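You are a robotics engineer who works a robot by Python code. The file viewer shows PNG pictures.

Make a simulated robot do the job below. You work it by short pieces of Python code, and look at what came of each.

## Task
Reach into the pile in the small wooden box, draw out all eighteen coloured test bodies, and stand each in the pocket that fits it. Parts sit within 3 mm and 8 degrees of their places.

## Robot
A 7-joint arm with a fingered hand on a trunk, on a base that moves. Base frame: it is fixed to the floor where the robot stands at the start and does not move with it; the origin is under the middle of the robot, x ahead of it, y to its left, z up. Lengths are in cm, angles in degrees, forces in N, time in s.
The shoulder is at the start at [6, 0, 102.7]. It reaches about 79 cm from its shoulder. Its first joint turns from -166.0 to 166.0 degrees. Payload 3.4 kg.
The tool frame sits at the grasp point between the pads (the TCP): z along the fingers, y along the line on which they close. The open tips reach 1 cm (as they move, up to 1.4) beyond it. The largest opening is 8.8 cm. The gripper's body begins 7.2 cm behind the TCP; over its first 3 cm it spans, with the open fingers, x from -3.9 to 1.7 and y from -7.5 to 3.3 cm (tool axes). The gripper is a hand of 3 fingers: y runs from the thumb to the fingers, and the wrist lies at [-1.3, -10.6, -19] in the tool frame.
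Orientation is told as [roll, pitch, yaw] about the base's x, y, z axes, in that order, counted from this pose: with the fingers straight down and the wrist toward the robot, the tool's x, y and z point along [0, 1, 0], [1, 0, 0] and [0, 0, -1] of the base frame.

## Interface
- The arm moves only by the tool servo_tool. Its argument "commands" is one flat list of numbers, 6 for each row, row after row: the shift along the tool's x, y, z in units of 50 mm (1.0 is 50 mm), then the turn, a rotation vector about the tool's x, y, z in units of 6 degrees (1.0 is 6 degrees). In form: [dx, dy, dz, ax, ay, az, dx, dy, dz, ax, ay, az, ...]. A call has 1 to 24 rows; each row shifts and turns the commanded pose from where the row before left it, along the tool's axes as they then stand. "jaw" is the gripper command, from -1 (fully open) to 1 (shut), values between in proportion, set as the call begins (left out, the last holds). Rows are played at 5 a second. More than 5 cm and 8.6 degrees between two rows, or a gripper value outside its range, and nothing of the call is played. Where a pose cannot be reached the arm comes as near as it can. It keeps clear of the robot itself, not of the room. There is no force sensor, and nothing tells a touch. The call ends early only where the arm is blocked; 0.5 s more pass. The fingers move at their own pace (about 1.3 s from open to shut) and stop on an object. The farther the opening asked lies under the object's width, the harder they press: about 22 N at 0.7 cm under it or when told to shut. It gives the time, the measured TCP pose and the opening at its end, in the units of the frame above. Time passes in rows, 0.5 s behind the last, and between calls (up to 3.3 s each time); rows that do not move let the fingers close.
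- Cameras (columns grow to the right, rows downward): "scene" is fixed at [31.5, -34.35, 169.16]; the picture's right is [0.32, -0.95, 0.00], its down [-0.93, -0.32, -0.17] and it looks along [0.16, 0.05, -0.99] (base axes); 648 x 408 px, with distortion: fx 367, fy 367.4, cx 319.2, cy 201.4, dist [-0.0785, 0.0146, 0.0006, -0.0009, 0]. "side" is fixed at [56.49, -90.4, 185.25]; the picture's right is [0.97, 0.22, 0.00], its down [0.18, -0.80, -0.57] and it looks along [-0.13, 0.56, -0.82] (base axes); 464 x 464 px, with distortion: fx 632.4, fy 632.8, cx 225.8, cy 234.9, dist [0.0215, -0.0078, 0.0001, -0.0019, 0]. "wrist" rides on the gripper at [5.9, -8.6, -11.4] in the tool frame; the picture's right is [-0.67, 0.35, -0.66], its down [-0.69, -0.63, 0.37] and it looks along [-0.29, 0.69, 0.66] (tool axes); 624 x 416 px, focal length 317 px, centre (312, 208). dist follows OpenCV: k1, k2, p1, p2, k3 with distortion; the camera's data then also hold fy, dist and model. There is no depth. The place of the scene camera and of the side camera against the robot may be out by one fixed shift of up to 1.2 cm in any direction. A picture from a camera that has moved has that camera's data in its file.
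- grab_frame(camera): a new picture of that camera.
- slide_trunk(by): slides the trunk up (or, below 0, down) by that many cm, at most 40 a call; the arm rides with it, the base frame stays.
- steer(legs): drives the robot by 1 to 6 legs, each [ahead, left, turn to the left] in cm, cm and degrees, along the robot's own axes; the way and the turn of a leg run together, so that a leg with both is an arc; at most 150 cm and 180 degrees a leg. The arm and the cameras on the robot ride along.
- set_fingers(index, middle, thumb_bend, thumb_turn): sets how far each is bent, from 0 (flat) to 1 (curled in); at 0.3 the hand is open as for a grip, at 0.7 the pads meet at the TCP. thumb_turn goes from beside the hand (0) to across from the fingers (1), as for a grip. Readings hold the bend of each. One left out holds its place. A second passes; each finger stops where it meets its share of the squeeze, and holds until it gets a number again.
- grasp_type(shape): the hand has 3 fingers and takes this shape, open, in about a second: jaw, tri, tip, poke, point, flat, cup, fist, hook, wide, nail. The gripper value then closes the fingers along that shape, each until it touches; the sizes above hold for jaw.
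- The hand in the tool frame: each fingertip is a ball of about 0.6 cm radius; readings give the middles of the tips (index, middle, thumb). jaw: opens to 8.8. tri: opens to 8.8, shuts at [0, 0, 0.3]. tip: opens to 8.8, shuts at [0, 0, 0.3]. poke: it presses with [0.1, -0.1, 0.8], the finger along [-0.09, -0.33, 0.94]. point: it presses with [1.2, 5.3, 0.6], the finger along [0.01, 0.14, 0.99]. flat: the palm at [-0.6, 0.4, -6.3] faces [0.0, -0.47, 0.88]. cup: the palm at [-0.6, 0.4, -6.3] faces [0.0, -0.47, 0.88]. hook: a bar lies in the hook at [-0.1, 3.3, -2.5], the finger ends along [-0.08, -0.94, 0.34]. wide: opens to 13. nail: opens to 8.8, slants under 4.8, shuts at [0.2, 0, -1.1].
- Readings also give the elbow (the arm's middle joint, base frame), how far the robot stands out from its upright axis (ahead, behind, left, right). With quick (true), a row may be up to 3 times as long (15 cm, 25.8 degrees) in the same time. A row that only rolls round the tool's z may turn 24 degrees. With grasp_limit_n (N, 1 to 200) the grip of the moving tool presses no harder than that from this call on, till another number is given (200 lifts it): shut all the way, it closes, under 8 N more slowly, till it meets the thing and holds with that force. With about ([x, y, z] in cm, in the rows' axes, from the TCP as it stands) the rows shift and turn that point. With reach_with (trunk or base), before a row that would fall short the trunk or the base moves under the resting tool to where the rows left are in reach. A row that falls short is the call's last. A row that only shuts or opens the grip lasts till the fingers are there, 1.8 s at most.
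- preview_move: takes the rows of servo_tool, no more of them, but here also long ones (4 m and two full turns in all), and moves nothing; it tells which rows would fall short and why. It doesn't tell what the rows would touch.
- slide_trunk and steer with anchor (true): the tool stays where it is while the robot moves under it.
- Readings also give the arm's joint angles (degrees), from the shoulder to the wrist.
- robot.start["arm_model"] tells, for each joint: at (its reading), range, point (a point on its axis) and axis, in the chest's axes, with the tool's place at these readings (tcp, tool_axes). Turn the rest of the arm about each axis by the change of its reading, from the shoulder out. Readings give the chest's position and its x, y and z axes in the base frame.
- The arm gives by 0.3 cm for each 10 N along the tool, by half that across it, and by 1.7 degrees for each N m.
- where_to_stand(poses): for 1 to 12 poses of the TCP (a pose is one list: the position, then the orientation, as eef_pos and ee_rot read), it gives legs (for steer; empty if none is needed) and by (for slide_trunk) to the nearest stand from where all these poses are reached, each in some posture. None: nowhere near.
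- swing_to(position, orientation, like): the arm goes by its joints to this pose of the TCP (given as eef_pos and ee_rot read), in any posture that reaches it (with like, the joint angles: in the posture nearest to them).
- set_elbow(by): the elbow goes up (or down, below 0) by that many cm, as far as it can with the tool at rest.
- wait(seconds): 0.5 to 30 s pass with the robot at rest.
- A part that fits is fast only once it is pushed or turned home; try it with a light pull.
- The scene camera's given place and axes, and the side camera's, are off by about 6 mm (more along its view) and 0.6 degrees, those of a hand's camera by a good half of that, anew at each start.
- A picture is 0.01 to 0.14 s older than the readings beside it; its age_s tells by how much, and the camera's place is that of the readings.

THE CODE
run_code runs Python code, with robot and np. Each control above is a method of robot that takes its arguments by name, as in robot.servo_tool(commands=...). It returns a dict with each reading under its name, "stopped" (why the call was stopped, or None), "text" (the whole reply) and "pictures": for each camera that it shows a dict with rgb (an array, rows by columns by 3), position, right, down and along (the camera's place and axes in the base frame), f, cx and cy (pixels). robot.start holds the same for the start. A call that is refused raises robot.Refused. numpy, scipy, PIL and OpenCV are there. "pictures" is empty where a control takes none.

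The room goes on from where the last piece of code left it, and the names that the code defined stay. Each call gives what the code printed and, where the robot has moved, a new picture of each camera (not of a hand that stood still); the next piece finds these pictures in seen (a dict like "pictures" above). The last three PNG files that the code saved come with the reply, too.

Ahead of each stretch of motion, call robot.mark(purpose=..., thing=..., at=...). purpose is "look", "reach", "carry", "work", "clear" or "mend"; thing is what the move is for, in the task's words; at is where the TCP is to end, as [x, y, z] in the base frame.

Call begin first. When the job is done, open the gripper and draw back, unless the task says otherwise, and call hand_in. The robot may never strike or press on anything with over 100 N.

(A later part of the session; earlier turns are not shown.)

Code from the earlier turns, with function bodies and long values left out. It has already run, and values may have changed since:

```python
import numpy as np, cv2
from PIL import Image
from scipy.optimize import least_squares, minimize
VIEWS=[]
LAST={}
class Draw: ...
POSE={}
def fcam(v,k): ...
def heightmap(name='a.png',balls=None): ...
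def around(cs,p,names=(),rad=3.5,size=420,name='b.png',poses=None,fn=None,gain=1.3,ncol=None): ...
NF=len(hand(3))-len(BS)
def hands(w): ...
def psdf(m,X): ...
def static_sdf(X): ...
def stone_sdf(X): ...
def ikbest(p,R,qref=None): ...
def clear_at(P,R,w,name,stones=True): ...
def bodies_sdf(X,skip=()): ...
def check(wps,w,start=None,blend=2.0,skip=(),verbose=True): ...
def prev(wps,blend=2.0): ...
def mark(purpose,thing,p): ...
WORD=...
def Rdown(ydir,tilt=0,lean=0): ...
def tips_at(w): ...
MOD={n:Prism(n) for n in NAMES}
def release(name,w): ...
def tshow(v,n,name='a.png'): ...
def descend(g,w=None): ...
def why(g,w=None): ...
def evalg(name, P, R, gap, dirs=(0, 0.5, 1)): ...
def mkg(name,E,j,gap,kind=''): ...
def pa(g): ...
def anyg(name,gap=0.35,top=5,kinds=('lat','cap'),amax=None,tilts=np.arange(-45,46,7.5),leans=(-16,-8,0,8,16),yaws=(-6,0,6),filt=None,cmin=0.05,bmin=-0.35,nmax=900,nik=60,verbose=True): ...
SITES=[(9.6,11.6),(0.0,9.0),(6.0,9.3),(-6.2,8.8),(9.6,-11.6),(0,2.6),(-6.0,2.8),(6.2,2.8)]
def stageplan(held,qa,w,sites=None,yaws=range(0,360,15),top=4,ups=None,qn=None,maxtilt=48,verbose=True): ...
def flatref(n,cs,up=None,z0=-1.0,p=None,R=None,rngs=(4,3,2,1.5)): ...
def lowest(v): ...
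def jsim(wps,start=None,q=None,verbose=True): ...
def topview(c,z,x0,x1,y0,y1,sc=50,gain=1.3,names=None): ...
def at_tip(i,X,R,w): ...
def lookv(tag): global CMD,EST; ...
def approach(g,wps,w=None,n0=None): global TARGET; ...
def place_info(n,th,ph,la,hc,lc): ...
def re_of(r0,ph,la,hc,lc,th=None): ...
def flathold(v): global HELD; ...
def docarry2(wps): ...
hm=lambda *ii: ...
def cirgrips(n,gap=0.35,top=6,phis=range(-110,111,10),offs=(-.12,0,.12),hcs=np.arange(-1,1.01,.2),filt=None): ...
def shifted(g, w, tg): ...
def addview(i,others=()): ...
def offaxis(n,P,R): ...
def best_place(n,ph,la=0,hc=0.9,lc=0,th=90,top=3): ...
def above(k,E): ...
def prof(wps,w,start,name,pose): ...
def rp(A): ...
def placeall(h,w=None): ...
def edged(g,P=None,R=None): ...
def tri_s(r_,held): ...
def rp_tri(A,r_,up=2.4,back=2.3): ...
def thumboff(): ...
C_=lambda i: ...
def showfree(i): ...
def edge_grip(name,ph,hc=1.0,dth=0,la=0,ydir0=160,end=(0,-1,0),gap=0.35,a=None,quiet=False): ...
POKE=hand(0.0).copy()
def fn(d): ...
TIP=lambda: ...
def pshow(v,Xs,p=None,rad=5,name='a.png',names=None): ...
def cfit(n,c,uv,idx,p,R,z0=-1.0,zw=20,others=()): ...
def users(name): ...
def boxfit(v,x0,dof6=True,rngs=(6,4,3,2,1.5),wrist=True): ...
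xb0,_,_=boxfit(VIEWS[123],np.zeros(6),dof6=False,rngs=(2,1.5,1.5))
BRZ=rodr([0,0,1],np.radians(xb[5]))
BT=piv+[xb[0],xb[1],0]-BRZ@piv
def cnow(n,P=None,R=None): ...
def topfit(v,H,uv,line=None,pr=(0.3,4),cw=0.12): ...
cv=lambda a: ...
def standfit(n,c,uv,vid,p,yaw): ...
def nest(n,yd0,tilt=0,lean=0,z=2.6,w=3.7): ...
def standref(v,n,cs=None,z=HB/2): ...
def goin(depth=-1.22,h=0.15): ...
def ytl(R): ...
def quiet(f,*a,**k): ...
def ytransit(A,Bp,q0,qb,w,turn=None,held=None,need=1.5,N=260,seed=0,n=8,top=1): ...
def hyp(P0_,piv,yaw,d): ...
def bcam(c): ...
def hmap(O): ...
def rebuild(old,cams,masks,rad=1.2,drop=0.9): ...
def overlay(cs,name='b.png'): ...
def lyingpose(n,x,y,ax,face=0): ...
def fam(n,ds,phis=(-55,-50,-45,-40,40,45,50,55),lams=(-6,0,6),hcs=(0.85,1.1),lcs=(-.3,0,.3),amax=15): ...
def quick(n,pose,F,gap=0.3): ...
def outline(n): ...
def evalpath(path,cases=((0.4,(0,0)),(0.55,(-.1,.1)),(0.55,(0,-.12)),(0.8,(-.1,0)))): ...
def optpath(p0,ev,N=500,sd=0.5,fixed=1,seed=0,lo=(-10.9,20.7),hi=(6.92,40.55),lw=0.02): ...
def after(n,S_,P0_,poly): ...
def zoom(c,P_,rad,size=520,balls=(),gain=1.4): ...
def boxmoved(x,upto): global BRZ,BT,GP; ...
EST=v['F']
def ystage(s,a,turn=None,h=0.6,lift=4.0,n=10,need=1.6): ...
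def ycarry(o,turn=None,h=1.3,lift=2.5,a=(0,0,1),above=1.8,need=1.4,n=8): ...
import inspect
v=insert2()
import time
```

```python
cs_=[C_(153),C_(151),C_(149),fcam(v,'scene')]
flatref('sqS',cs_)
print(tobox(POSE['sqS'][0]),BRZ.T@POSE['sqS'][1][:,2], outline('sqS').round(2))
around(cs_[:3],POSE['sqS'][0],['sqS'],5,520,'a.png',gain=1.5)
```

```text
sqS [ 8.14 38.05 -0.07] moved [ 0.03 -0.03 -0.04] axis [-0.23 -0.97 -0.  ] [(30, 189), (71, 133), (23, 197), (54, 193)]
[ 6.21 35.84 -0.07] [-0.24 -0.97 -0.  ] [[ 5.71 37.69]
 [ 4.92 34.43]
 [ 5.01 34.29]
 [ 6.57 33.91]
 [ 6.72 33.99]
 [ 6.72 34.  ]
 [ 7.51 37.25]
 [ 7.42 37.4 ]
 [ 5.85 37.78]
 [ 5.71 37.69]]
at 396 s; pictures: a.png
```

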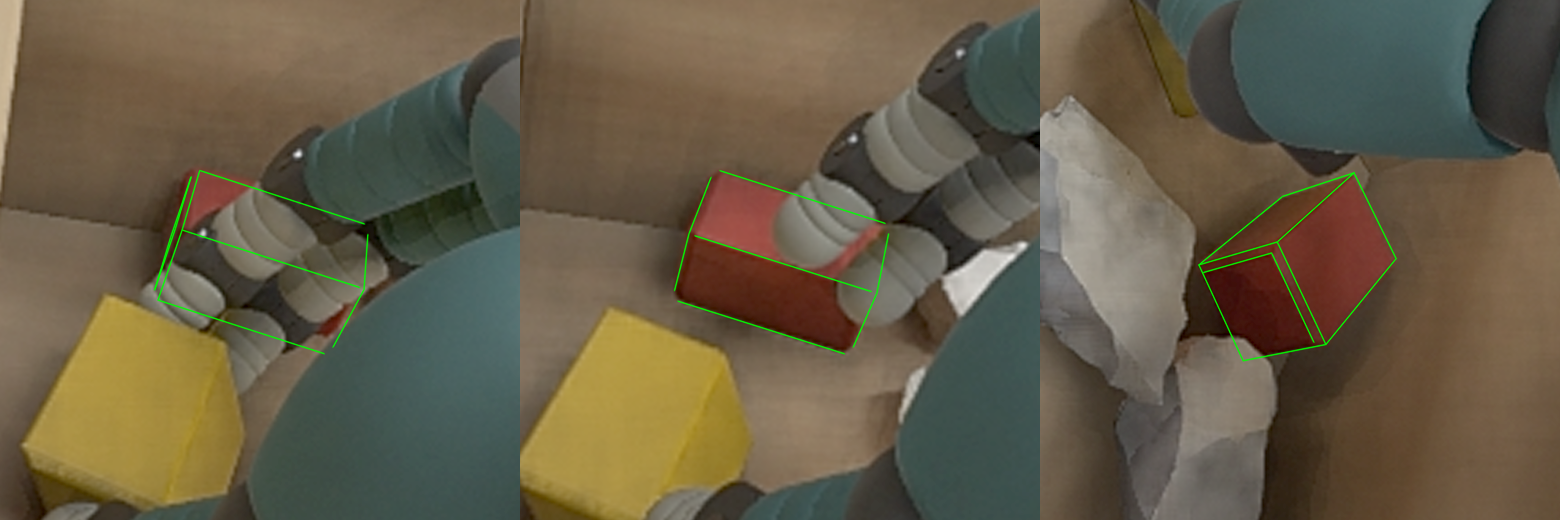

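```python
o=anyg('sqS',gap=0.25,kinds=('cap',),top=6)
gs_=[]
for g_ in o[:4]: gs_+=gopt(g_,top=1)
```

```text
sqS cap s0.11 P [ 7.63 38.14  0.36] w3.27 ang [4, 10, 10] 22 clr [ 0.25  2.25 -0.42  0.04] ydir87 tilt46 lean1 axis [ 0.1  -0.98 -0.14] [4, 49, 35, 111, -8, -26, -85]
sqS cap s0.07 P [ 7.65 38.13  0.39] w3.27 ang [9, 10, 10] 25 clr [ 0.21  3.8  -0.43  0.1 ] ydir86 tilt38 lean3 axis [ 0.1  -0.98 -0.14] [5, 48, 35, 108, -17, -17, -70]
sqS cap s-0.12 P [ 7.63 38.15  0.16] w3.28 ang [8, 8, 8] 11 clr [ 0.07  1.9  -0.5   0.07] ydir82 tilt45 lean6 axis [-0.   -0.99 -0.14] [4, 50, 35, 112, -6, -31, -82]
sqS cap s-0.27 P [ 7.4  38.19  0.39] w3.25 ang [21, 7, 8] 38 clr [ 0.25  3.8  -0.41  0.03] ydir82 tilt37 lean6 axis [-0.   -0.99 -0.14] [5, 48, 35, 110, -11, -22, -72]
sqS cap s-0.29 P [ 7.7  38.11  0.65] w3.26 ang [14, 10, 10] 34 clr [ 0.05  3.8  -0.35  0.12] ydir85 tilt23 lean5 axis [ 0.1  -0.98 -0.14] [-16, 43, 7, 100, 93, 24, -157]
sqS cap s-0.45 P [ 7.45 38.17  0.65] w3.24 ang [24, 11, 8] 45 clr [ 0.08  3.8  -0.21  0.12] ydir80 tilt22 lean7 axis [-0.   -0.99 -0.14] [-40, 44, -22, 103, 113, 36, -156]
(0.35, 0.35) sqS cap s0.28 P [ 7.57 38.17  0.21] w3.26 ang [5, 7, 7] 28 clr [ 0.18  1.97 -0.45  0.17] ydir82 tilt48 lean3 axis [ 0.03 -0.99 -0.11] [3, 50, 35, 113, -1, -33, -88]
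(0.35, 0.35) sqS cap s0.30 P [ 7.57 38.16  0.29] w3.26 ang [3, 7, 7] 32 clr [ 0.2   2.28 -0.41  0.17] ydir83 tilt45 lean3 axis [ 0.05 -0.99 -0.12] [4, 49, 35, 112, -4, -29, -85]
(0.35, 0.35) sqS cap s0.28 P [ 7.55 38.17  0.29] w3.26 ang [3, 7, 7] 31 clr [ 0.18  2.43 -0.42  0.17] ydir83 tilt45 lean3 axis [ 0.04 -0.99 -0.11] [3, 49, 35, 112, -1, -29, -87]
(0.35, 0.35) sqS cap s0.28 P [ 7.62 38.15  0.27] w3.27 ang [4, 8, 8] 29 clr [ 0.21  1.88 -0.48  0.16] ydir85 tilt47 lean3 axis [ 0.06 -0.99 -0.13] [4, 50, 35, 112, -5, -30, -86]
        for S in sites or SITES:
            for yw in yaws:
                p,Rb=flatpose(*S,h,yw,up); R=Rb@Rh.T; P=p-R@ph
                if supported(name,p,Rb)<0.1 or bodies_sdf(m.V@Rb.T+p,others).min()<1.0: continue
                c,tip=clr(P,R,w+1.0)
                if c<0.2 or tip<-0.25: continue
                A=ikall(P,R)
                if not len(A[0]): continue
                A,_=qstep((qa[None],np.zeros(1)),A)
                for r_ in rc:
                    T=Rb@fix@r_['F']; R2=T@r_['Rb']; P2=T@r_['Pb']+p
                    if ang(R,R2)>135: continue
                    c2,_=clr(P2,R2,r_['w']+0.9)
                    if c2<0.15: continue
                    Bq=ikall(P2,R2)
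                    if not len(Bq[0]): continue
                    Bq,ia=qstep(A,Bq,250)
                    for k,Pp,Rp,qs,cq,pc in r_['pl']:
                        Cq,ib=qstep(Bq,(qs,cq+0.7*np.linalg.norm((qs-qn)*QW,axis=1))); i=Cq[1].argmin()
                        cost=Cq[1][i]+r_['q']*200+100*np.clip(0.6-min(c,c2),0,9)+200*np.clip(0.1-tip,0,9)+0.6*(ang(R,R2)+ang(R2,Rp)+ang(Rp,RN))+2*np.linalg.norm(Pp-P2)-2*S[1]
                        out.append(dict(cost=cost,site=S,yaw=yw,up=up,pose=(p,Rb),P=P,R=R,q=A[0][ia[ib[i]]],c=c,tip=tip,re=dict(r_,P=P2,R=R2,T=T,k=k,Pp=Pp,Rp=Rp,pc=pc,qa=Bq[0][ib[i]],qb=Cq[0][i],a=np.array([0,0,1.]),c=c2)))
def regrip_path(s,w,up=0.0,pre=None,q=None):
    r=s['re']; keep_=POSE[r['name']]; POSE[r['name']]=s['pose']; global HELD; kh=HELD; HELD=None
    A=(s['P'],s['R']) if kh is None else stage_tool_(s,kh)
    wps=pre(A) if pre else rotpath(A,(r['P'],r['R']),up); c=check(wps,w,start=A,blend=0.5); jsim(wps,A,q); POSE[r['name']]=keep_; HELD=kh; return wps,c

at 396 s; pictures: none, as the robot has not moved
```

```python
g=gs_[1]; gf,gt=g['gaps']; W=g['w']+gf+gt; Po=g['P']+g['R'][:,1]*(gf-gt)/2; T_=Po+tips_at(W)@g['R'].T; print(tobox(T_).round(2)); why(g) if 0 else None
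Hs=hands([W])[0]; Xh=Po+Hs[:,:3]@g['R'].T; print('stone',(stone_sdf(Xh[:NF])-Hs[:NF,3]).round(2)); print('static',(static_sdf(Xh)-Hs[:,3]).round(2)[:NF+4])
def fn(d):
    for t in T_: d.ball(t,0.58)
around([C_(149),C_(147),C_(150)],T_[2],['sqS'],4,520,'a.png',fn=fn,gain=1.5)
around([C_(141),C_(151),fcam(v,'scene')],T_[2],['sqS'],4,520,'b.png',fn=fn,gain=1.5)
```

```text
[[ 5.8  38.54 -0.14]
 [ 6.77 38.46  0.88]
 [ 5.51 33.37 -0.07]]
stone [ 4.45  4.51 -0.41  5.14  4.63  4.9   5.19  3.33  3.36  3.67  4.1   5.4   6.13  6.02  5.73  5.71  5.73  5.78  5.87 -0.41 -0.16  0.57  0.06 -0.29  3.8   2.67
  1.69  1.01]
static [0.28 0.2  0.31 0.74 0.33 0.53 0.73 1.44 1.16 0.88 0.6  0.81 0.21 0.58 0.94 1.16 0.92 0.68 0.45 1.28 0.79 3.04 2.46 1.88 4.66 4.27 3.7  3.31 1.68 1.51 2.98
 2.88]
at 396 s; pictures: a.png, b.png
```

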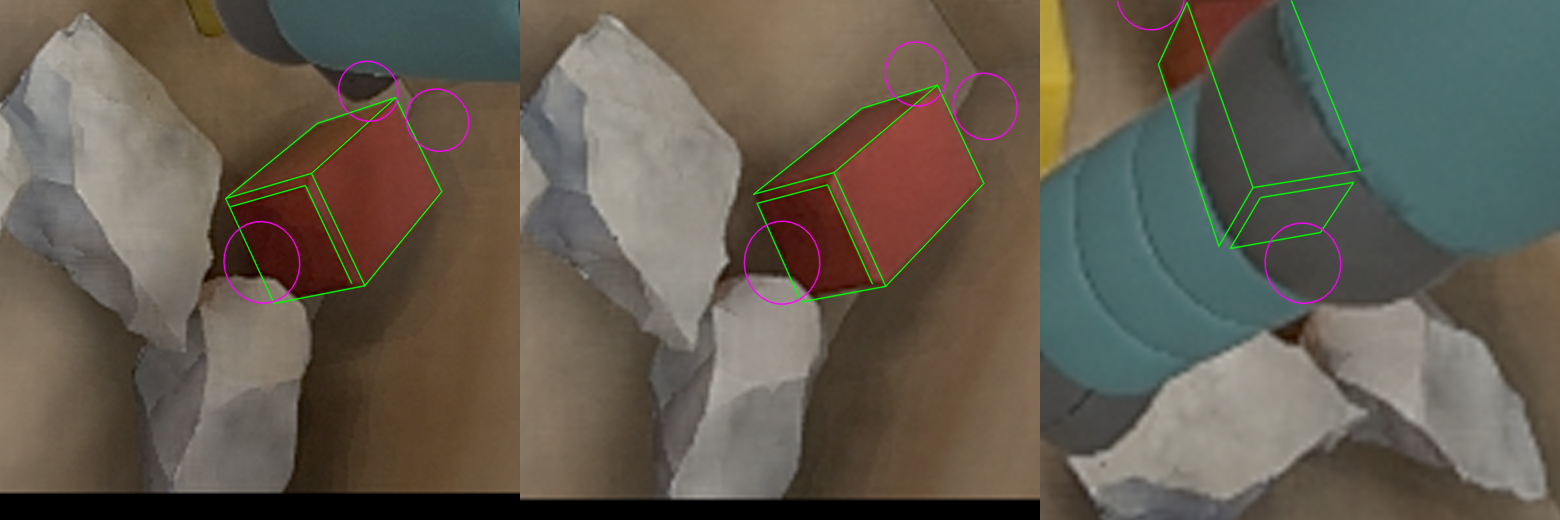

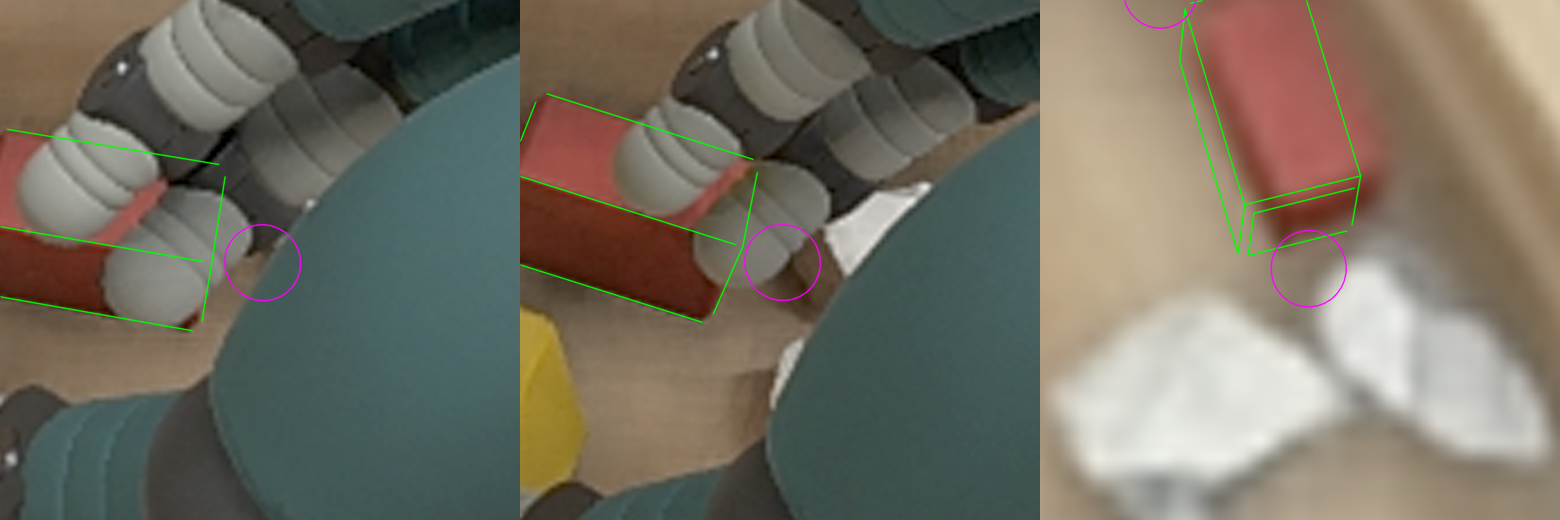

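```python
gs2=[]
for g_ in (gs_[1],o[1],o[4]): gs2+=gopt(g_,top=1,stw=2.0,smin=0.22,sp=0.35,sr=8,N=2000,iters=4)
print(SITES)
```

```text
(0.35, 0.35) sqS cap s0.30 P [ 7.48 38.25  0.68] w3.25 ang [5, 5, 5] 32 clr [-0.15  3.8   0.12  0.15] ydir75 tilt32 lean-4 axis [ 0.01 -1.    0.08] [-14, 42, 19, 103, 28, -8, -92]
(0.35, 0.35) sqS cap s0.31 P [ 7.48 38.25  0.67] w3.25 ang [5, 5, 5] 30 clr [-0.16  3.8   0.13  0.15] ydir75 tilt33 lean-5 axis [ 0.02 -1.    0.09] [-14, 42, 19, 104, 32, -9, -96]
(0.35, 0.35) sqS cap s0.31 P [ 7.47 38.25  0.73] w3.25 ang [6, 5, 5] 34 clr [-0.14  3.8   0.16  0.15] ydir75 tilt31 lean-5 axis [ 0.02 -1.    0.09] [-14, 42, 19, 103, 36, -6, -100]
[(9.6, 11.6), (0.0, 9.0), (6.0, 9.3), (-6.2, 8.8), (9.6, -11.6), (0, 2.6), (-6.0, 2.8), (6.2, 2.8)]
at 396 s; pictures: none, as the robot has not moved
```

```python
gs3=[]
for g_ in (gs_[1],gs2[0]): gs3+=gopt(g_,top=2,stw=1.4,smin=0.15,sp=0.3,sr=7,N=2500,iters=4,filt=lambda P,R:(clear_at(P,R,np.full(len(P),3.9),'sqS',stones=False)[0]>0.1))
```

```text
        return k+L*0.6+rot*0.1+dq.max()*0.3+dq[:,:3].sum()*0.06+np.linalg.norm(Q[-1]-qb)*0.15+np.clip(12-mg,0,99)*1.5+np.clip(20-np.abs(Q[:,5]).min(),0,99)*(np.sign(q0[5])==np.sign(qb[5])),wp,Q
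    sd=np.array([.3,.3,4,4,4,15,10,.3]); best=[(cost(x),x) for x in [np.array([0,0,0,0,u_,0,0,0.]) for u_ in (0,3,6,10)]]
    for it in range(N):
(0.35, 0.35) sqS cap s0.11 P [ 7.63 38.16  0.19] w3.26 ang [6, 6, 6] 21 clr [ 0.14  1.73 -0.44  0.17] ydir83 tilt50 lean2 axis [ 0.04 -0.99 -0.11] [2, 50, 34, 113, 0, -35, -91]
(0.35, 0.35) sqS cap s0.10 P [ 7.57 38.17  0.26] w3.25 ang [3, 6, 6] 29 clr [ 0.14  2.75 -0.4   0.18] ydir82 tilt45 lean2 axis [ 0.04 -0.99 -0.09] [3, 49, 35, 112, 1, -28, -88]
(0.35, 0.35) sqS cap s0.10 P [ 7.58 38.17  0.33] w3.25 ang [2, 6, 6] 29 clr [ 0.13  3.8  -0.37  0.18] ydir82 tilt43 lean2 axis [ 0.05 -0.99 -0.1 ] [3, 48, 35, 111, 0, -25, -86]
(0.35, 0.35) sqS cap s0.10 P [ 7.58 38.17  0.33] w3.26 ang [3, 6, 6] 29 clr [ 0.13  2.95 -0.38  0.18] ydir82 tilt43 lean3 axis [ 0.04 -0.99 -0.1 ] [3, 49, 35, 111, -2, -26, -85]
at 396 s; pictures: none, as the robot has not moved
```

```python
g=gs3[2]; why(g); p_,R_=POSE['sqS'][0],g['T']; hg=('sqS',g['R'].T@(p_-g['P']),g['R'].T@R_)
t=time.time(); sp_=stageplan(hg,g['qa'],g['w'],sites=[(9.6,11.6),(10.5,12.0),(0.0,12.5),(0,9.0),(6.2,9.3),(-6.2,8.8)],qn=np.array([0,35,15,120,30,-35,-70.]),top=8); print(time.time()-t)
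for w_ in (2.6,3.0,3.4,3.95):
    Hs=hands([w_])[0]; Xh=EST[0]+Hs[:,:3]@EST[1].T; print(w_,'self',(psdf(MOD['rhM'],(Xh-POSE['rhM'][0])@POSE['rhM'][1])-Hs[:,3])[:3].round(2),'others %.2f'%(bodies_sdf(Xh[None],('rhM',))[0]-Hs[:,3]).min(),'static %.2f'%(static_sdf(Xh)-Hs[:,3]).min())
```

```text
static 0.13 back 0.0 sphere 1 [ 8.76 40.68  0.84];   bodies 3.80 back 0.0 sphere 68 [-5.74 28.68 14.71];   self 0.18 back 0.6 sphere 2 [ 7.4  35.56  0.6 ];   stones -0.37 back 0.0 sphere 2 [ 7.4  35.56  0.  ]; a [0. 0. 1.]
511 (10.5, 12.0) yaw 240 up 90 c1.0 tip0.16 ydir 66>-30>90 G [0.0, -45.0, 0.0, 0.7, 0.45] ang [0, 10] tip0.25 c0.4 pc0.6 [8, 35, 1, 122, -45, -37, -35] [13, 37, 1, 122, -34, -37, 72] [20, 31, 1, 130, -80, -50, -36]
513 (9.6, 11.6) yaw 255 up 90 c0.9 tip0.16 ydir 81>-15>90 G [0.0, -45.0, 0.0, 0.7, 0.45] ang [0, 10] tip0.25 c0.8 pc0.6 [17, 37, 3, 118, -74, -43, -25] [22, 40, 3, 115, -65, -40, 85] [20, 31, 1, 130, -80, -50, -36]
523 (0.0, 12.5) yaw 270 up 90 c0.6 tip0.17 ydir 96>-0>90 G [0.0, -45.0, 0.0, 0.7, 0.45] ang [0, 10] tip0.25 c0.4 pc0.6 [22, 30, 0, 132, -89, -53, -33] [27, 35, 1, 126, -82, -51, 81] [20, 31, 1, 130, -80, -50, -36]
540 (0.0, 12.5) yaw 300 up 90 c0.8 tip0.16 ydir 126>30>90 G [0.0, -45.0, 0.0, 0.7, 0.45] ang [0, 10] tip0.25 c0.8 pc0.6 [29, 40, 6, 110, -125, -66, -23] [19, 47, -7, 102, -111, -68, 92] [20, 31, 1, 130, -80, -50, -36]
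542 (10.5, 12.0) yaw 270 up 90 c0.7 tip0.16 ydir 96>-0>90 G [0.0, -45.0, 0.0, 0.7, 0.45] ang [0, 10] tip0.25 c1.0 pc0.6 [21, 42, 5, 106, -97, -49, -16] [26, 47, 6, 101, -92, -44, 99] [20, 31, 1, 130, -80, -50, -36]
547 (9.6, 11.6) yaw 270 up 90 c0.5 tip0.16 ydir 96>-0>90 G [0.0, -45.0, 0.0, 0.7, 0.45] ang [0, 10] tip0.25 c1.0 pc0.6 [22, 41, 5, 108, -97, -50, -17] [27, 46, 6, 103, -91, -45, 98] [20, 31, 1, 130, -80, -50, -36]
573 (10.5, 12.0) yaw 210 up 90 c0.8 tip0.16 ydir 36>120>-0 G [180.0, 55.0, 0.0, 0.9, -0.3] ang [0, 1] tip0.30 c0.6 pc0.5 [-9, 34, -1, 122, 21, -33, -64] [14, 51, -5, 85, -123, -70, -2] [30, 45, 3, 115, -87, -58, 90]
575 (0.0, 12.5) yaw 330 up 90 c0.8 tip0.16 ydir 156>60>90 G [0.0, -45.0, 0.0, 0.7, 0.45] ang [0, 10] tip0.25 c1.0 pc0.6 [15, 52, -5, 87, -140, -89, -28] [17, 59, -3, 75, -132, -86, 95] [20, 31, 1, 130, -80, -50, -36]
7.65425705909729
2.6 self [ 1.04  1.07 -0.34] others 1.87 static 0.24
3.0 self [ 1.24  1.27 -0.14] others 1.87 static 0.23
3.4 self [1.43 1.46 0.05] others 1.87 static 0.22
3.95 self [1.72 1.76 0.33] others 1.87 static 0.20
at 396 s; pictures: none, as the robot has not moved
```

```python
W=g['w']+0.7; q=np.array(LAST['joint angles']); up=(EST[0]+[0,0,2.8],EST[1]); pre=(g['P']+np.array([-1.2,-0.3,4.5]),g['R'])
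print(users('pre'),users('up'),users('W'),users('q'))
mid=ytransit(up,pre,q,g['qa'],W,n=10,need=1.5); wps=[(up[0],up[1],2.0)]+mid
check(wps,W); jsim(wps); prev(wps); print(np.array([p_[0] for p_ in wps]).round(1))
```

```text
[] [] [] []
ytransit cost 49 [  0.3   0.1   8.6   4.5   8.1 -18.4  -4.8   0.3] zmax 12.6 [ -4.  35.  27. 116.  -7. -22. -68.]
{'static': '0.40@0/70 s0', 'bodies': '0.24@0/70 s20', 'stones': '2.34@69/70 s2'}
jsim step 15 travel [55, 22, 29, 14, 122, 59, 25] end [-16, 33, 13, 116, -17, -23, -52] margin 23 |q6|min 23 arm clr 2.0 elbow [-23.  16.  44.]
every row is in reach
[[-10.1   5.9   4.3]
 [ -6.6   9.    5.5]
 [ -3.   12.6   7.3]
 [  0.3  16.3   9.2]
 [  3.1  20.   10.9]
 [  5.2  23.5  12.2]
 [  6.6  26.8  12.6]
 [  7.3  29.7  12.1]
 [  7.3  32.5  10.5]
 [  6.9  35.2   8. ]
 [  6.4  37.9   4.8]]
at 396 s; pictures: scene, wrist, side
```

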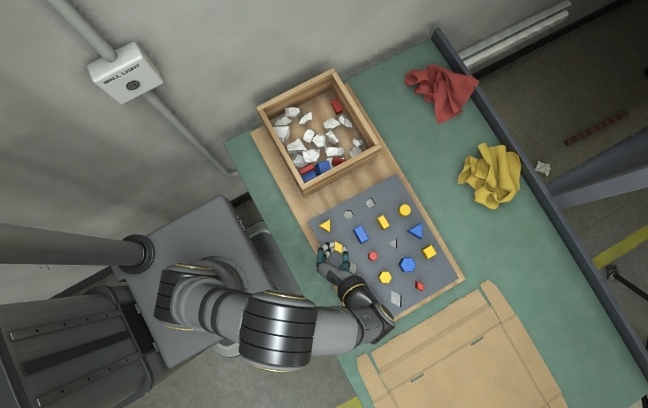

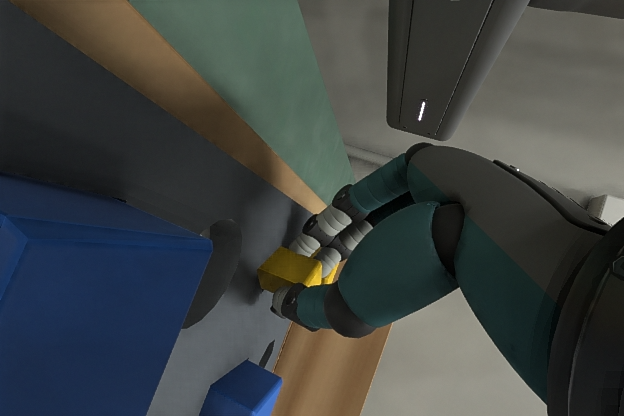

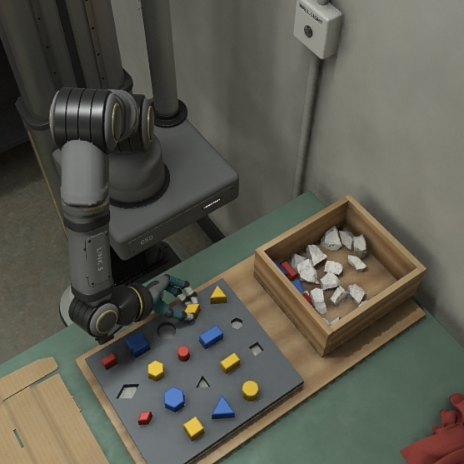

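```python
release('rhM',W); print(LAST['fingertips'])
v=approach(g,wps)
if v is not None: tshow(v,'sqS'); print(LAST['joint angles'])
```

```text
open 3.82 397.1
[[0.66, 2.48, 0.24], [-0.86, 2.48, 0.42], [0.05, -2.71, 0.27]]
rows 14 t 401.2 at [ 6.55 37.93  4.85] err [0.18 0.06 0.03] deg 0.26 w 3.85 q [-12, 34, 18, 115, -15, -22, -57]
loc n=26/36 F [ 6.44 37.87  4.82] vs reading [-0.02 -0.04 -0.05] sd [0.17 0.17 0.02]
view 162 true-est [ 0.07  0.   -0.01] true-CMD [ 0.07 -0.01 -0.05]
tips [[0.66, 2.48, 0.24], [-0.87, 2.63, 0.42], [0.05, -2.71, 0.27]]
[-11.8, 33.6, 18.1, 115.4, -15.3, -22.1, -56.6]
at 401 s; pictures: scene, wrist, side, a.png
```

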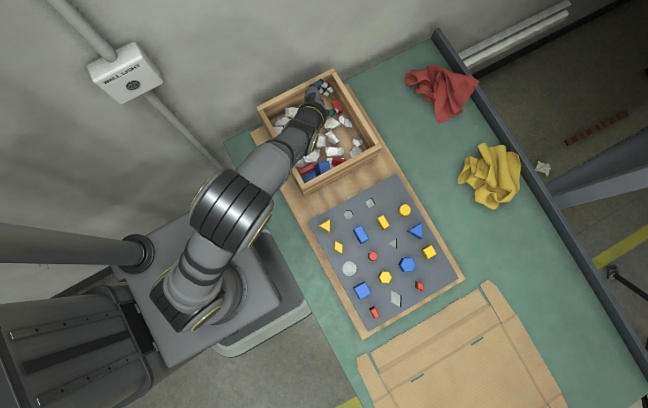

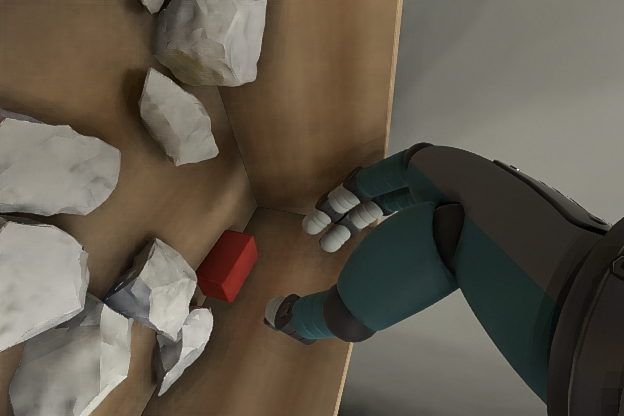

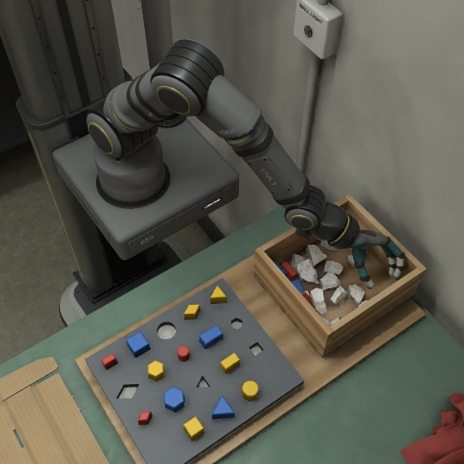

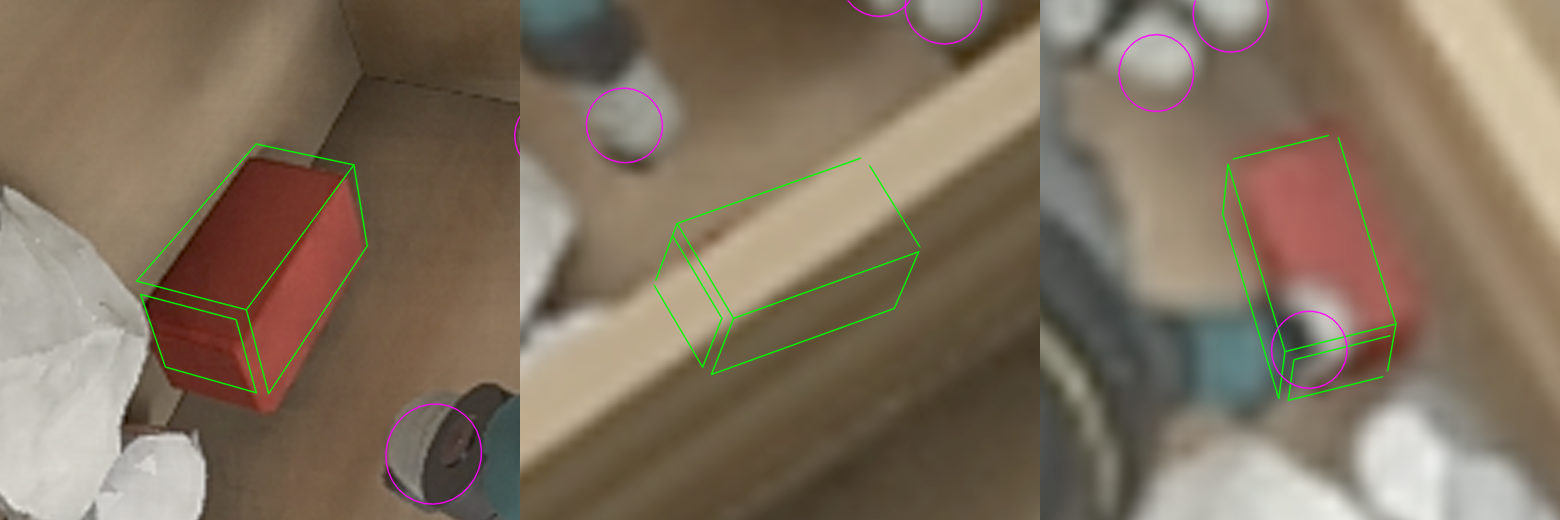

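```python
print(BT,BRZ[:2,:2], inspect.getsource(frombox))
x,Xb,cams=boxfit(v,np.array([1.95,2.2,0,0,0,0.3])+xb0)
keepP=POSE['sqS']
for cs in ([v['cam']],[v['cam'],fcam(v,'scene')],[fcam(VIEWS[161],'scene')],[C_(149)],[C_(147)],[C_(151)]):
    POSE['sqS']=keepP; flatref('sqS',cs,rngs=(8,5,3,2,1.5) if len(cs)>1 or cs[0] is v['cam'] else (4,3,2,1.5))
POSE['sqS']=keepP
d=Draw(v['cam'],(0,0,450,416),3,1.5)
for X in Xb: 
    if (X-v['cam'].p)@v['cam'].R[2]>3: d.ball(X,0.03)
d.save('a.png')
```

```text
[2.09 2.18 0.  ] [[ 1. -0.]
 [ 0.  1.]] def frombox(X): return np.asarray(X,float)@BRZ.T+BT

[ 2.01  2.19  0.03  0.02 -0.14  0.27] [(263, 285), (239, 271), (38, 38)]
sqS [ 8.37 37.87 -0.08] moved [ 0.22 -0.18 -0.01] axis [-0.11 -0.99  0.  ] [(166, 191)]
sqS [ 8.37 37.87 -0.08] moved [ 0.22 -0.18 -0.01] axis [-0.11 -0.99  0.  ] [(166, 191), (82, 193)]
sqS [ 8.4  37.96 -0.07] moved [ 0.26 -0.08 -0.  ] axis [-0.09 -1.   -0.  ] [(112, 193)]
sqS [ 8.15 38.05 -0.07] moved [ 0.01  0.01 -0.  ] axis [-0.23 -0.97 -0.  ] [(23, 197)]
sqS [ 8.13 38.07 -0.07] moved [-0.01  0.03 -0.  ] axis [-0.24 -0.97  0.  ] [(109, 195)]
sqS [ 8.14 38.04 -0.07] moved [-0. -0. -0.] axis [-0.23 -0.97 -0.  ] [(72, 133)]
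at 401 s; pictures: a.png
```

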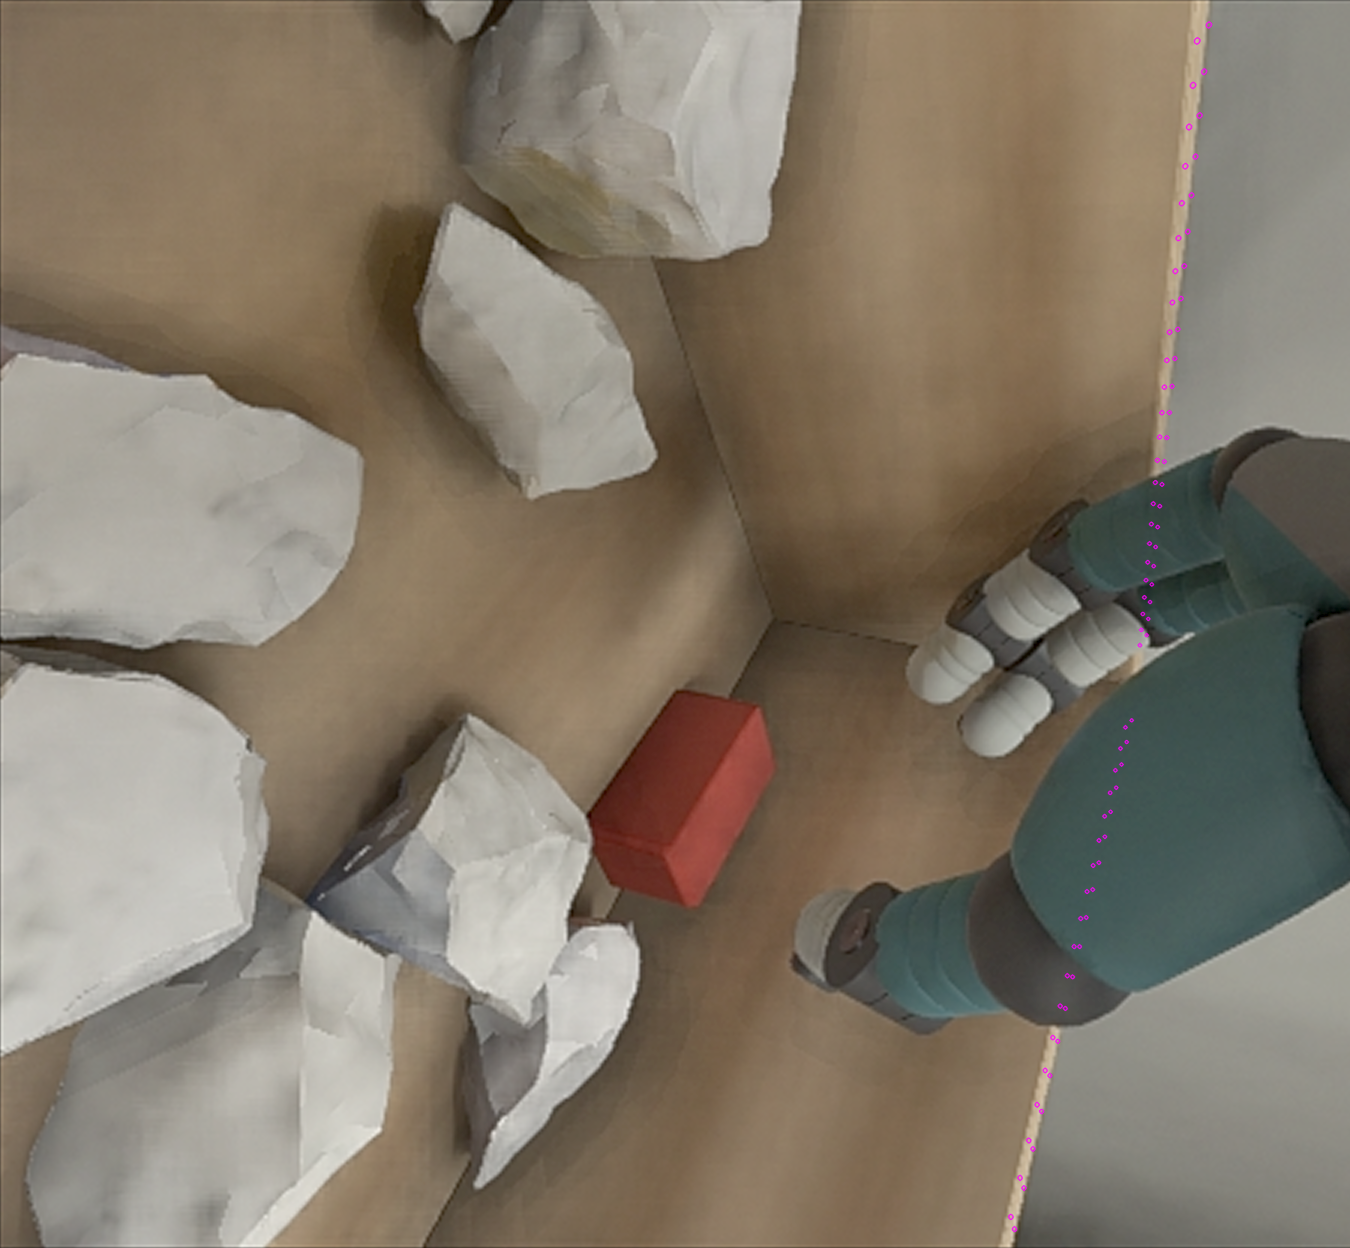

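```python
flatref('sqS',[v['cam'],fcam(VIEWS[161],'scene')],rngs=(8,5,3,2,1.5)); print(tobox(POSE['sqS'][0]),outline('sqS').round(2).tolist())
a=Draw(v['cam'],(140,290,230,380),8,1.5); b=Draw(C_(149),(300,300,390,390),8,1.5); Image.fromarray(np.hstack([a.im,b.im])).save('a.png')
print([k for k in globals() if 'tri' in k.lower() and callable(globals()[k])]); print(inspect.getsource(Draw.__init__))
```

```text
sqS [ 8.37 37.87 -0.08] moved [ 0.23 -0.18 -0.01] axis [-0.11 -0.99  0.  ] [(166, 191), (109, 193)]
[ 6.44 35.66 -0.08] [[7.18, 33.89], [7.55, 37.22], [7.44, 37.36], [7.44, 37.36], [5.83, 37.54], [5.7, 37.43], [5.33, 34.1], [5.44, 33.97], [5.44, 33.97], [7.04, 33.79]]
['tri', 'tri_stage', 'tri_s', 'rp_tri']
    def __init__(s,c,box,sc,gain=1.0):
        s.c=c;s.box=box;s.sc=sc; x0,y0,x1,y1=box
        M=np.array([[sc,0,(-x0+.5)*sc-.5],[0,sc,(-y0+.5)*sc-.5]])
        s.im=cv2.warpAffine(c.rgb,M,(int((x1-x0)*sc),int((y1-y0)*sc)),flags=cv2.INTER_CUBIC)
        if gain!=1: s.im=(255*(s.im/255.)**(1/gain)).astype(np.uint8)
at 401 s; pictures: a.png
```

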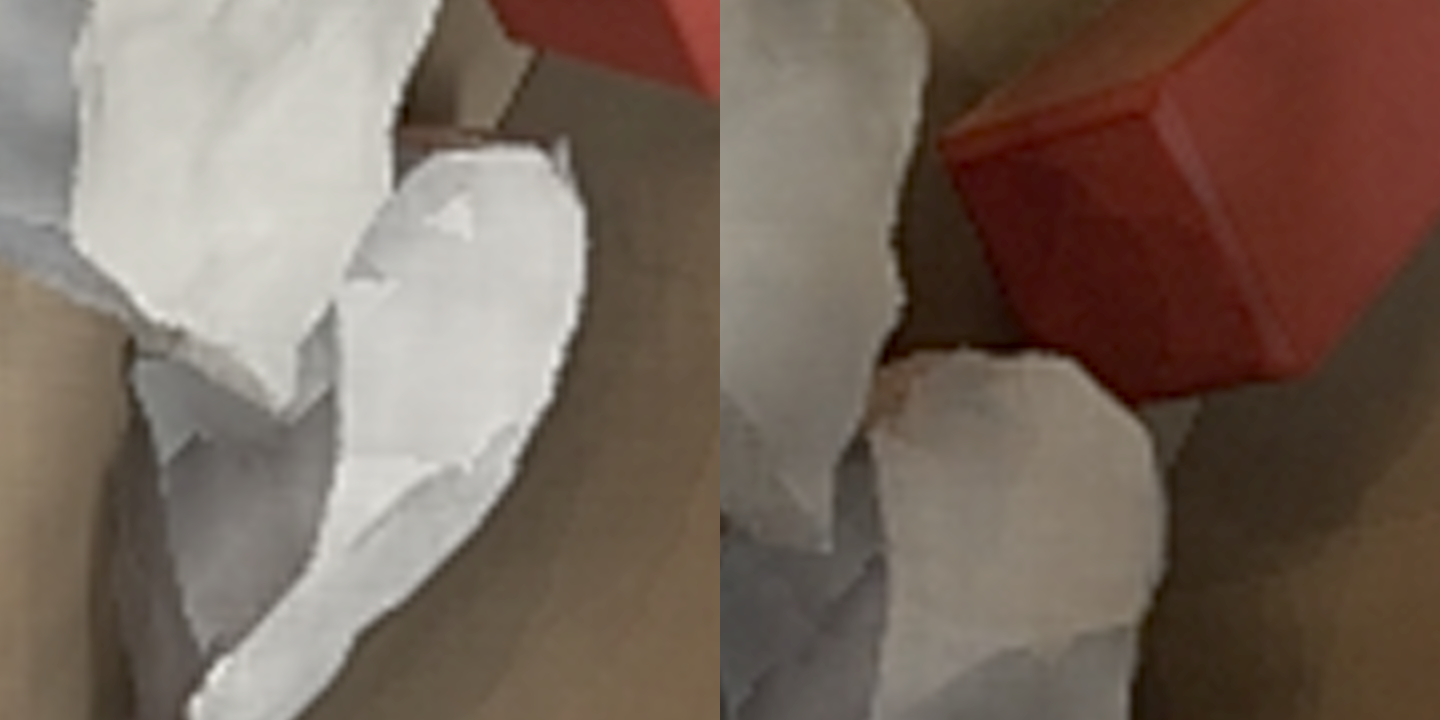

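```python
def tri2(cs,us):
    f=lambda X:np.concatenate([c.proj(X[None])[0]-u for c,u in zip(cs,us)]); o=least_squares(f,frombox([0,30,0.])); return tobox(o.x).round(2),np.abs(o.fun).max().round(1)
A_=lambda x,y:np.array([140+x/8-.5,290+y/8-.5]); B_=lambda x,y:np.array([300+(x-720)/8-.5,300+y/8-.5])
for a_,b_ in (((440,150),(950,350)),((545,150),(1055,352)),((585,215),(1150,440)),((340,285),(870,425)),((460,462),(1030,640)),((283,415),(828,550)),((393,190),(903,300))): print(tri2([v['cam'],C_(149)],[A_(*a_),B_(*b_)]))
o=anyg('sqS',gap=0.25,kinds=('cap',),top=4)
```

```text
(array([ 4.96, 32.36,  0.31]), np.float64(1.0))
(array([ 5.27, 32.61,  0.72]), np.float64(1.5))
(array([ 5.83, 32.51,  0.94]), np.float64(0.3))
(array([ 4.67, 31.46,  0.42]), np.float64(0.4))
(array([ 5.61, 30.97,  1.08]), np.float64(0.0))
(array([ 4.8 , 30.78,  0.44]), np.float64(0.6))
(array([ 4.34, 31.93,  0.61]), np.float64(0.3))
sqS cap s0.12 P [ 7.6  37.98  0.35] w3.23 ang [0, 0, 0] 18 clr [ 0.2   2.87 -0.42  0.04] ydir84 tilt45 lean-0 axis [-0. -1.  0.] [3, 49, 35, 111, 1, -25, -91]
sqS cap s0.11 P [ 7.86 37.89  0.38] w3.27 ang [9, 10, 10] 25 clr [ 0.31  3.8  -0.63  0.15] ydir94 tilt38 lean3 axis [ 0.1  -0.98 -0.14] [16, 55, 45, 105, -31, -9, -72]
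sqS cap s-0.14 P [ 7.62 37.97  0.59] w3.23 ang [6, 7, 0] 28 clr [ 0.13  3.8  -0.31  0.05] ydir84 tilt37 lean-0 axis [-0. -1.  0.] [3, 47, 35, 107, -1, -15, -84]
sqS cap s-0.26 P [ 7.92 37.88  0.64] w3.26 ang [14, 10, 10] 33 clr [ 0.15  3.8  -0.54  0.12] ydir93 tilt23 lean5 axis [ 0.1  -0.98 -0.14] [-3, 47, 20, 95, 70, 23, -148]
at 401 s; pictures: none, as the robot has not moved
```

```python
HP_=frombox([[4.96,32.36,0.31],[5.27,32.61,0.72],[5.55,32.6,0.85],[5.83,32.51,0.94],[4.34,31.93,0.61],[5.6,32.9,-0.3],[6.2,32.7,0.3]])
def thumbclr(P,R,W,a):
    o=[]
    for s in (0,.5,1,1.5,2,3):
        Hs=hands([W])[0]; X=P+a*s+Hs[:NF,:3]@R.T; o.append((np.linalg.norm(X[:,None]-HP_,axis=2)-Hs[:NF,3,None]).min())
    return np.round(o,2)
flt=lambda P,R:(clear_at(P,R,np.full(len(P),3.9),'sqS',stones=False)[0]>0.08)
gs3=[]
for g_ in (o[0],o[2]): gs3+=gopt(g_,top=2,stw=1.2,smin=0.15,sp=0.3,sr=7,N=2500,iters=4,gaps=((0.45,0.18),),filt=flt)
for h_ in gs3:
    Po=h_['P']+h_['R'][:,1]*(0.45-0.18)/2; print(tobox(Po+tips_at(h_['w']+.63)@h_['R'].T).round(2).tolist(),thumbclr(Po,h_['R'],h_['w']+.63,-h_['R'][:,2]),thumbclr(Po,h_['R'],h_['w']+.63,np.array([0,0,1.])))
```

```text
(0.45, 0.18) sqS cap s0.33 P [ 8.22 37.87  0.64] w3.35 ang [10, 16, 16] 29 clr [ 0.15  3.8  -0.07  0.15] ydir98 tilt34 lean-6 axis [ 0.27 -0.96 -0.05] [3, 48, 33, 99, 48, 7, -144]
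(0.45, 0.18) sqS cap s0.33 P [ 8.18 37.87  0.65] w3.37 ang [7, 17, 17] 30 clr [ 0.14  3.8  -0.02  0.16] ydir100 tilt35 lean-7 axis [ 0.29 -0.96 -0.06] [3, 48, 33, 99, 54, 6, -152]
(0.45, 0.18) sqS cap s0.31 P [ 8.18 37.87  0.64] w3.35 ang [7, 16, 16] 29 clr [ 0.14  3.8  -0.06  0.17] ydir99 tilt34 lean-7 axis [ 0.28 -0.96 -0.05] [3, 48, 33, 99, 51, 6, -148]
(0.45, 0.18) sqS cap s0.31 P [ 8.17 37.87  0.61] w3.35 ang [8, 16, 16] 29 clr [ 0.17  3.8  -0.09  0.17] ydir99 tilt37 lean-7 axis [ 0.27 -0.96 -0.06] [12, 53, 44, 101, -68, 2, -38]
[[5.66, 38.22, -0.19], [6.78, 38.56, 0.6], [6.77, 33.22, 0.67]] [0.19 0.35 0.36 0.59 0.95 1.81] [0.19 0.5  0.76 1.08 1.47 2.35]
[[5.58, 38.2, -0.22], [6.68, 38.58, 0.59], [6.79, 33.22, 0.73]] [0.21 0.37 0.38 0.61 0.98 1.83] [0.21 0.54 0.81 1.13 1.53 2.41]
[[5.61, 38.22, -0.21], [6.72, 38.57, 0.59], [6.75, 33.22, 0.69]] [0.18 0.34 0.36 0.6  0.97 1.83] [0.18 0.51 0.76 1.09 1.48 2.37]
[[5.63, 38.22, -0.24], [6.7, 38.57, 0.6], [6.74, 33.22, 0.67]] [0.14 0.3  0.31 0.54 0.91 1.76] [0.14 0.46 0.74 1.06 1.46 2.34]
at 401 s; pictures: none, as the robot has not moved
```

```python
o0=np.array([-0.1,0,0.29])
def mkgrip(n,Mb,ytl_,kind='cap',gap=0.32,quiet=False):
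    R=Rdown(*ytl_); M=frombox(Mb); E=evalg(n,(M-R@o0)[None],R[None],gap); h=mkg(n,E,0,gap,kind); h['qa']=ikbest(h['P'],h['R'])[0]
    if not quiet: pa(h)
    return h
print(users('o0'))
L_=[]
for Mb,y_ in (((6.38,35.6,0.2),(88,43,-2)),((6.38,35.6,0.25),(90,43,-4)),((6.35,35.6,0.3),(90,40,-4)),((6.33,35.6,0.3),(92,42,-5)),((6.33,35.6,0.2),(92,46,-5))):
    h_=mkgrip('sqS',Mb,y_); L_.append(h_); Po=h_['P']+h_['R'][:,1]*(0.45-0.18)/2; Wn=h_['w']+.63; Hs=hands([Wn])[0]; Xh=Po+Hs[:,:3]@h_['R'].T; st=static_sdf(Xh)-Hs[:,3]
    print('   ',tobox(Xh[:3]).round(2).tolist(),thumbclr(Po,h_['R'],Wn,-h_['R'][:,2]),thumbclr(Po,h_['R'],Wn,np.array([0,0,1.])),'static %.2f@%d'%(st.min(),st.argmin()))
```

```text
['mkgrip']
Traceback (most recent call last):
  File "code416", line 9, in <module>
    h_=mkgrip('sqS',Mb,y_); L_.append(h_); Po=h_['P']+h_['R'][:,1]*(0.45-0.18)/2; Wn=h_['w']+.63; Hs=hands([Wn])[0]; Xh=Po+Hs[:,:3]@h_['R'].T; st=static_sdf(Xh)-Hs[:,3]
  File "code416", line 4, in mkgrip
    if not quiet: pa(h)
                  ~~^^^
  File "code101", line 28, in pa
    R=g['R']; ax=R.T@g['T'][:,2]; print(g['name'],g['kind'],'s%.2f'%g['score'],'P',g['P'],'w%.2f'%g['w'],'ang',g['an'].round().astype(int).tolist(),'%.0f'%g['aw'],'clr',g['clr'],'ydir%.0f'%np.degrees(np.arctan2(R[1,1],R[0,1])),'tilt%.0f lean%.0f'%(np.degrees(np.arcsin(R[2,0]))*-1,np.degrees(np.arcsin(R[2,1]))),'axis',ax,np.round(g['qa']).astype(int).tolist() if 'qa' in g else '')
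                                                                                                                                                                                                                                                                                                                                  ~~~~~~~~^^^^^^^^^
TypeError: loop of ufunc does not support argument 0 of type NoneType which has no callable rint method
at 401 s; pictures: none, as the robot has not moved
```

```python
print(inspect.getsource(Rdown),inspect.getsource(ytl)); print(ytl(o[0]['R']),ytl(gs3[0]['R']))
```

```text
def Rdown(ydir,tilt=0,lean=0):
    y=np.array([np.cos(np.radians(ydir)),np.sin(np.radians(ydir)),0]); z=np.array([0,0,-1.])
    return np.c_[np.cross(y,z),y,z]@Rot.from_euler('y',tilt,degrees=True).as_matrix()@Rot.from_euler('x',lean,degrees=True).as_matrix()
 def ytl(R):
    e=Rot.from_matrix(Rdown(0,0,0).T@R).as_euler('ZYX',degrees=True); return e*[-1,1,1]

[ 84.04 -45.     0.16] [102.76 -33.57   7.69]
at 401 s; pictures: none, as the robot has not moved
```

```python
L_=[]
for Mb,y_ in (((6.38,35.6,0.2),(88,-43,2)),((6.38,35.6,0.25),(90,-43,4)),((6.35,35.6,0.3),(90,-40,4)),((6.33,35.6,0.3),(93,-42,5)),((6.33,35.6,0.2),(93,-46,5))):
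    h_=mkgrip('sqS',Mb,y_); L_.append(h_); Po=h_['P']+h_['R'][:,1]*(0.45-0.18)/2; Wn=h_['w']+.63; Hs=hands([Wn])[0]; Xh=Po+Hs[:,:3]@h_['R'].T; st=static_sdf(Xh)-Hs[:,3]
    print('   ',tobox(Xh[:3]).round(2).tolist(),thumbclr(Po,h_['R'],Wn,-h_['R'][:,2]),thumbclr(Po,h_['R'],Wn,np.array([0,0,1.])),'static %.2f@%d'%(st.min(),st.argmin()))
```

```text
sqS cap s-0.45 P [ 8.05 37.92  0.34] w3.23 ang [3, 3, 3] 6 clr [-0.15  3.8  -0.57  0.14] ydir87 tilt43 lean-1 axis [ 0.05 -1.   -0.02] [3, 48, 34, 108, -3, -19, -88]
    [[6.11, 38.36, -0.29], [7.13, 38.41, 0.69], [6.13, 33.26, 0.18]] [-0.11  0.04  0.12  0.32  0.69  1.58] [-0.11  0.03  0.23  0.48  0.86  1.76] static -0.16@1
sqS cap s-0.38 P [ 8.04 37.92  0.39] w3.23 ang [4, 4, 4] 7 clr [-0.12  3.8  -0.49  0.13] ydir87 tilt43 lean-3 axis [ 0.08 -1.   -0.  ] [3, 48, 34, 108, -1, -18, -91]
    [[6.08, 38.35, -0.31], [7.1, 38.43, 0.67], [6.16, 33.26, 0.29]] [-0.11  0.1   0.14  0.4   0.77  1.66] [-0.11  0.1   0.27  0.56  0.96  1.87] static -0.13@1
sqS cap s-0.30 P [ 8.02 37.93  0.45] w3.23 ang [5, 5, 5] 9 clr [-0.11  3.8  -0.45  0.13] ydir87 tilt40 lean-3 axis [ 0.08 -1.   -0.  ] [3, 48, 34, 106, -1, -14, -88]
    [[6.02, 38.35, -0.24], [7.09, 38.44, 0.68], [6.13, 33.27, 0.35]] [-0.09  0.14  0.17  0.46  0.85  1.75] [-0.09  0.17  0.29  0.6   1.01  1.92] static -0.12@1
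sqS cap s-0.07 P [ 7.99 37.92  0.44] w3.24 ang [7, 7, 7] 10 clr [ 0.01  3.8  -0.44  0.13] ydir90 tilt42 lean-4 axis [ 0.12 -0.99 -0.02] [3, 48, 34, 107, -6, -15, -88]
    [[5.91, 38.33, -0.29], [6.94, 38.47, 0.67], [6.2, 33.26, 0.37]] [-0.1   0.12  0.14  0.42  0.81  1.69] [-0.1   0.17  0.32  0.63  1.04  1.95] static 0.03@1
sqS cap s-0.19 P [ 7.98 37.92  0.32] w3.24 ang [6, 6, 6] 6 clr [ 0.02  2.75 -0.51  0.09] ydir89 tilt46 lean-3 axis [ 0.11 -0.99 -0.03] [3, 49, 34, 109, -5, -21, -91]
    [[5.95, 38.33, -0.41], [6.91, 38.47, 0.62], [6.2, 33.26, 0.26]] [-0.12  0.04  0.11  0.32  0.68  1.57] [-0.12  0.05  0.27  0.55  0.94  1.84] static 0.01@0
at 401 s; pictures: none, as the robot has not moved
```

```python
g=mkgrip('sqS',(6.28,35.6,0.33),(93,-42,5)); g['P']=g['P']+g['R'][:,1]*0.12; a=-g['R'][:,2]*0.5+np.array([0,0,.5]); g['a']=a/np.linalg.norm(a); why(g,3.87)
mark('reach',WORD['sqS'],g['P']); v=descend(g); cnow('sqS')
```

```text
sqS cap s0.04 P [ 7.94 37.92  0.47] w3.24 ang [7, 7, 7] 13 clr [ 0.08  3.8  -0.41  0.09] ydir90 tilt42 lean-4 axis [ 0.12 -0.99 -0.02] [3, 48, 34, 107, -6, -15, -88]
   static 0.00 back 4.5 sphere 12 [ 5.27 42.57  7.22];   bodies 3.80 back 0.0 sphere 68 [-3.91 28.52 16.06];   self 0.01 back 0.0 sphere 2 [ 8.09 35.46  0.4 ];   stones -0.33 back 0.0 sphere 2 [ 8.09 35.46  0.4 ]; a [-0.36  0.03  0.93]
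{'static': '0.08@19/20 s1', 'bodies': '3.80@0/20 s68', 'stones': '-0.31@19/20 s2'}
rows 4 t 402.7 at [ 7.92 38.    0.66] err [-0.03 -0.05  0.19] deg 0.24 w 3.78 q [-9, 43, 20, 107, -27, -17, -58]
loc n=21/33 F [ 7.92 37.98  0.68] vs reading [ 0.07 -0.03  0.01] sd [0.16 0.16 0.02]
view 163 true-est [-0.02 -0.06  0.21] true-CMD [ 0.   -0.07  0.2 ]
off plan [-0.12 -0.08 -0.17] 0.1 deg
tips [[0.66, 2.48, 0.24], [-0.97, 2.36, 0.32], [-0.31, -2.68, 0.3]]
w 3.24 ang [ 7. 15.  7.] contacts [[7.75, 40.17, -0.02], [8.78, 40.06, 0.95], [8.09, 35.66, 0.58]]
at 403 s; pictures: scene, wrist, side, a.png
```

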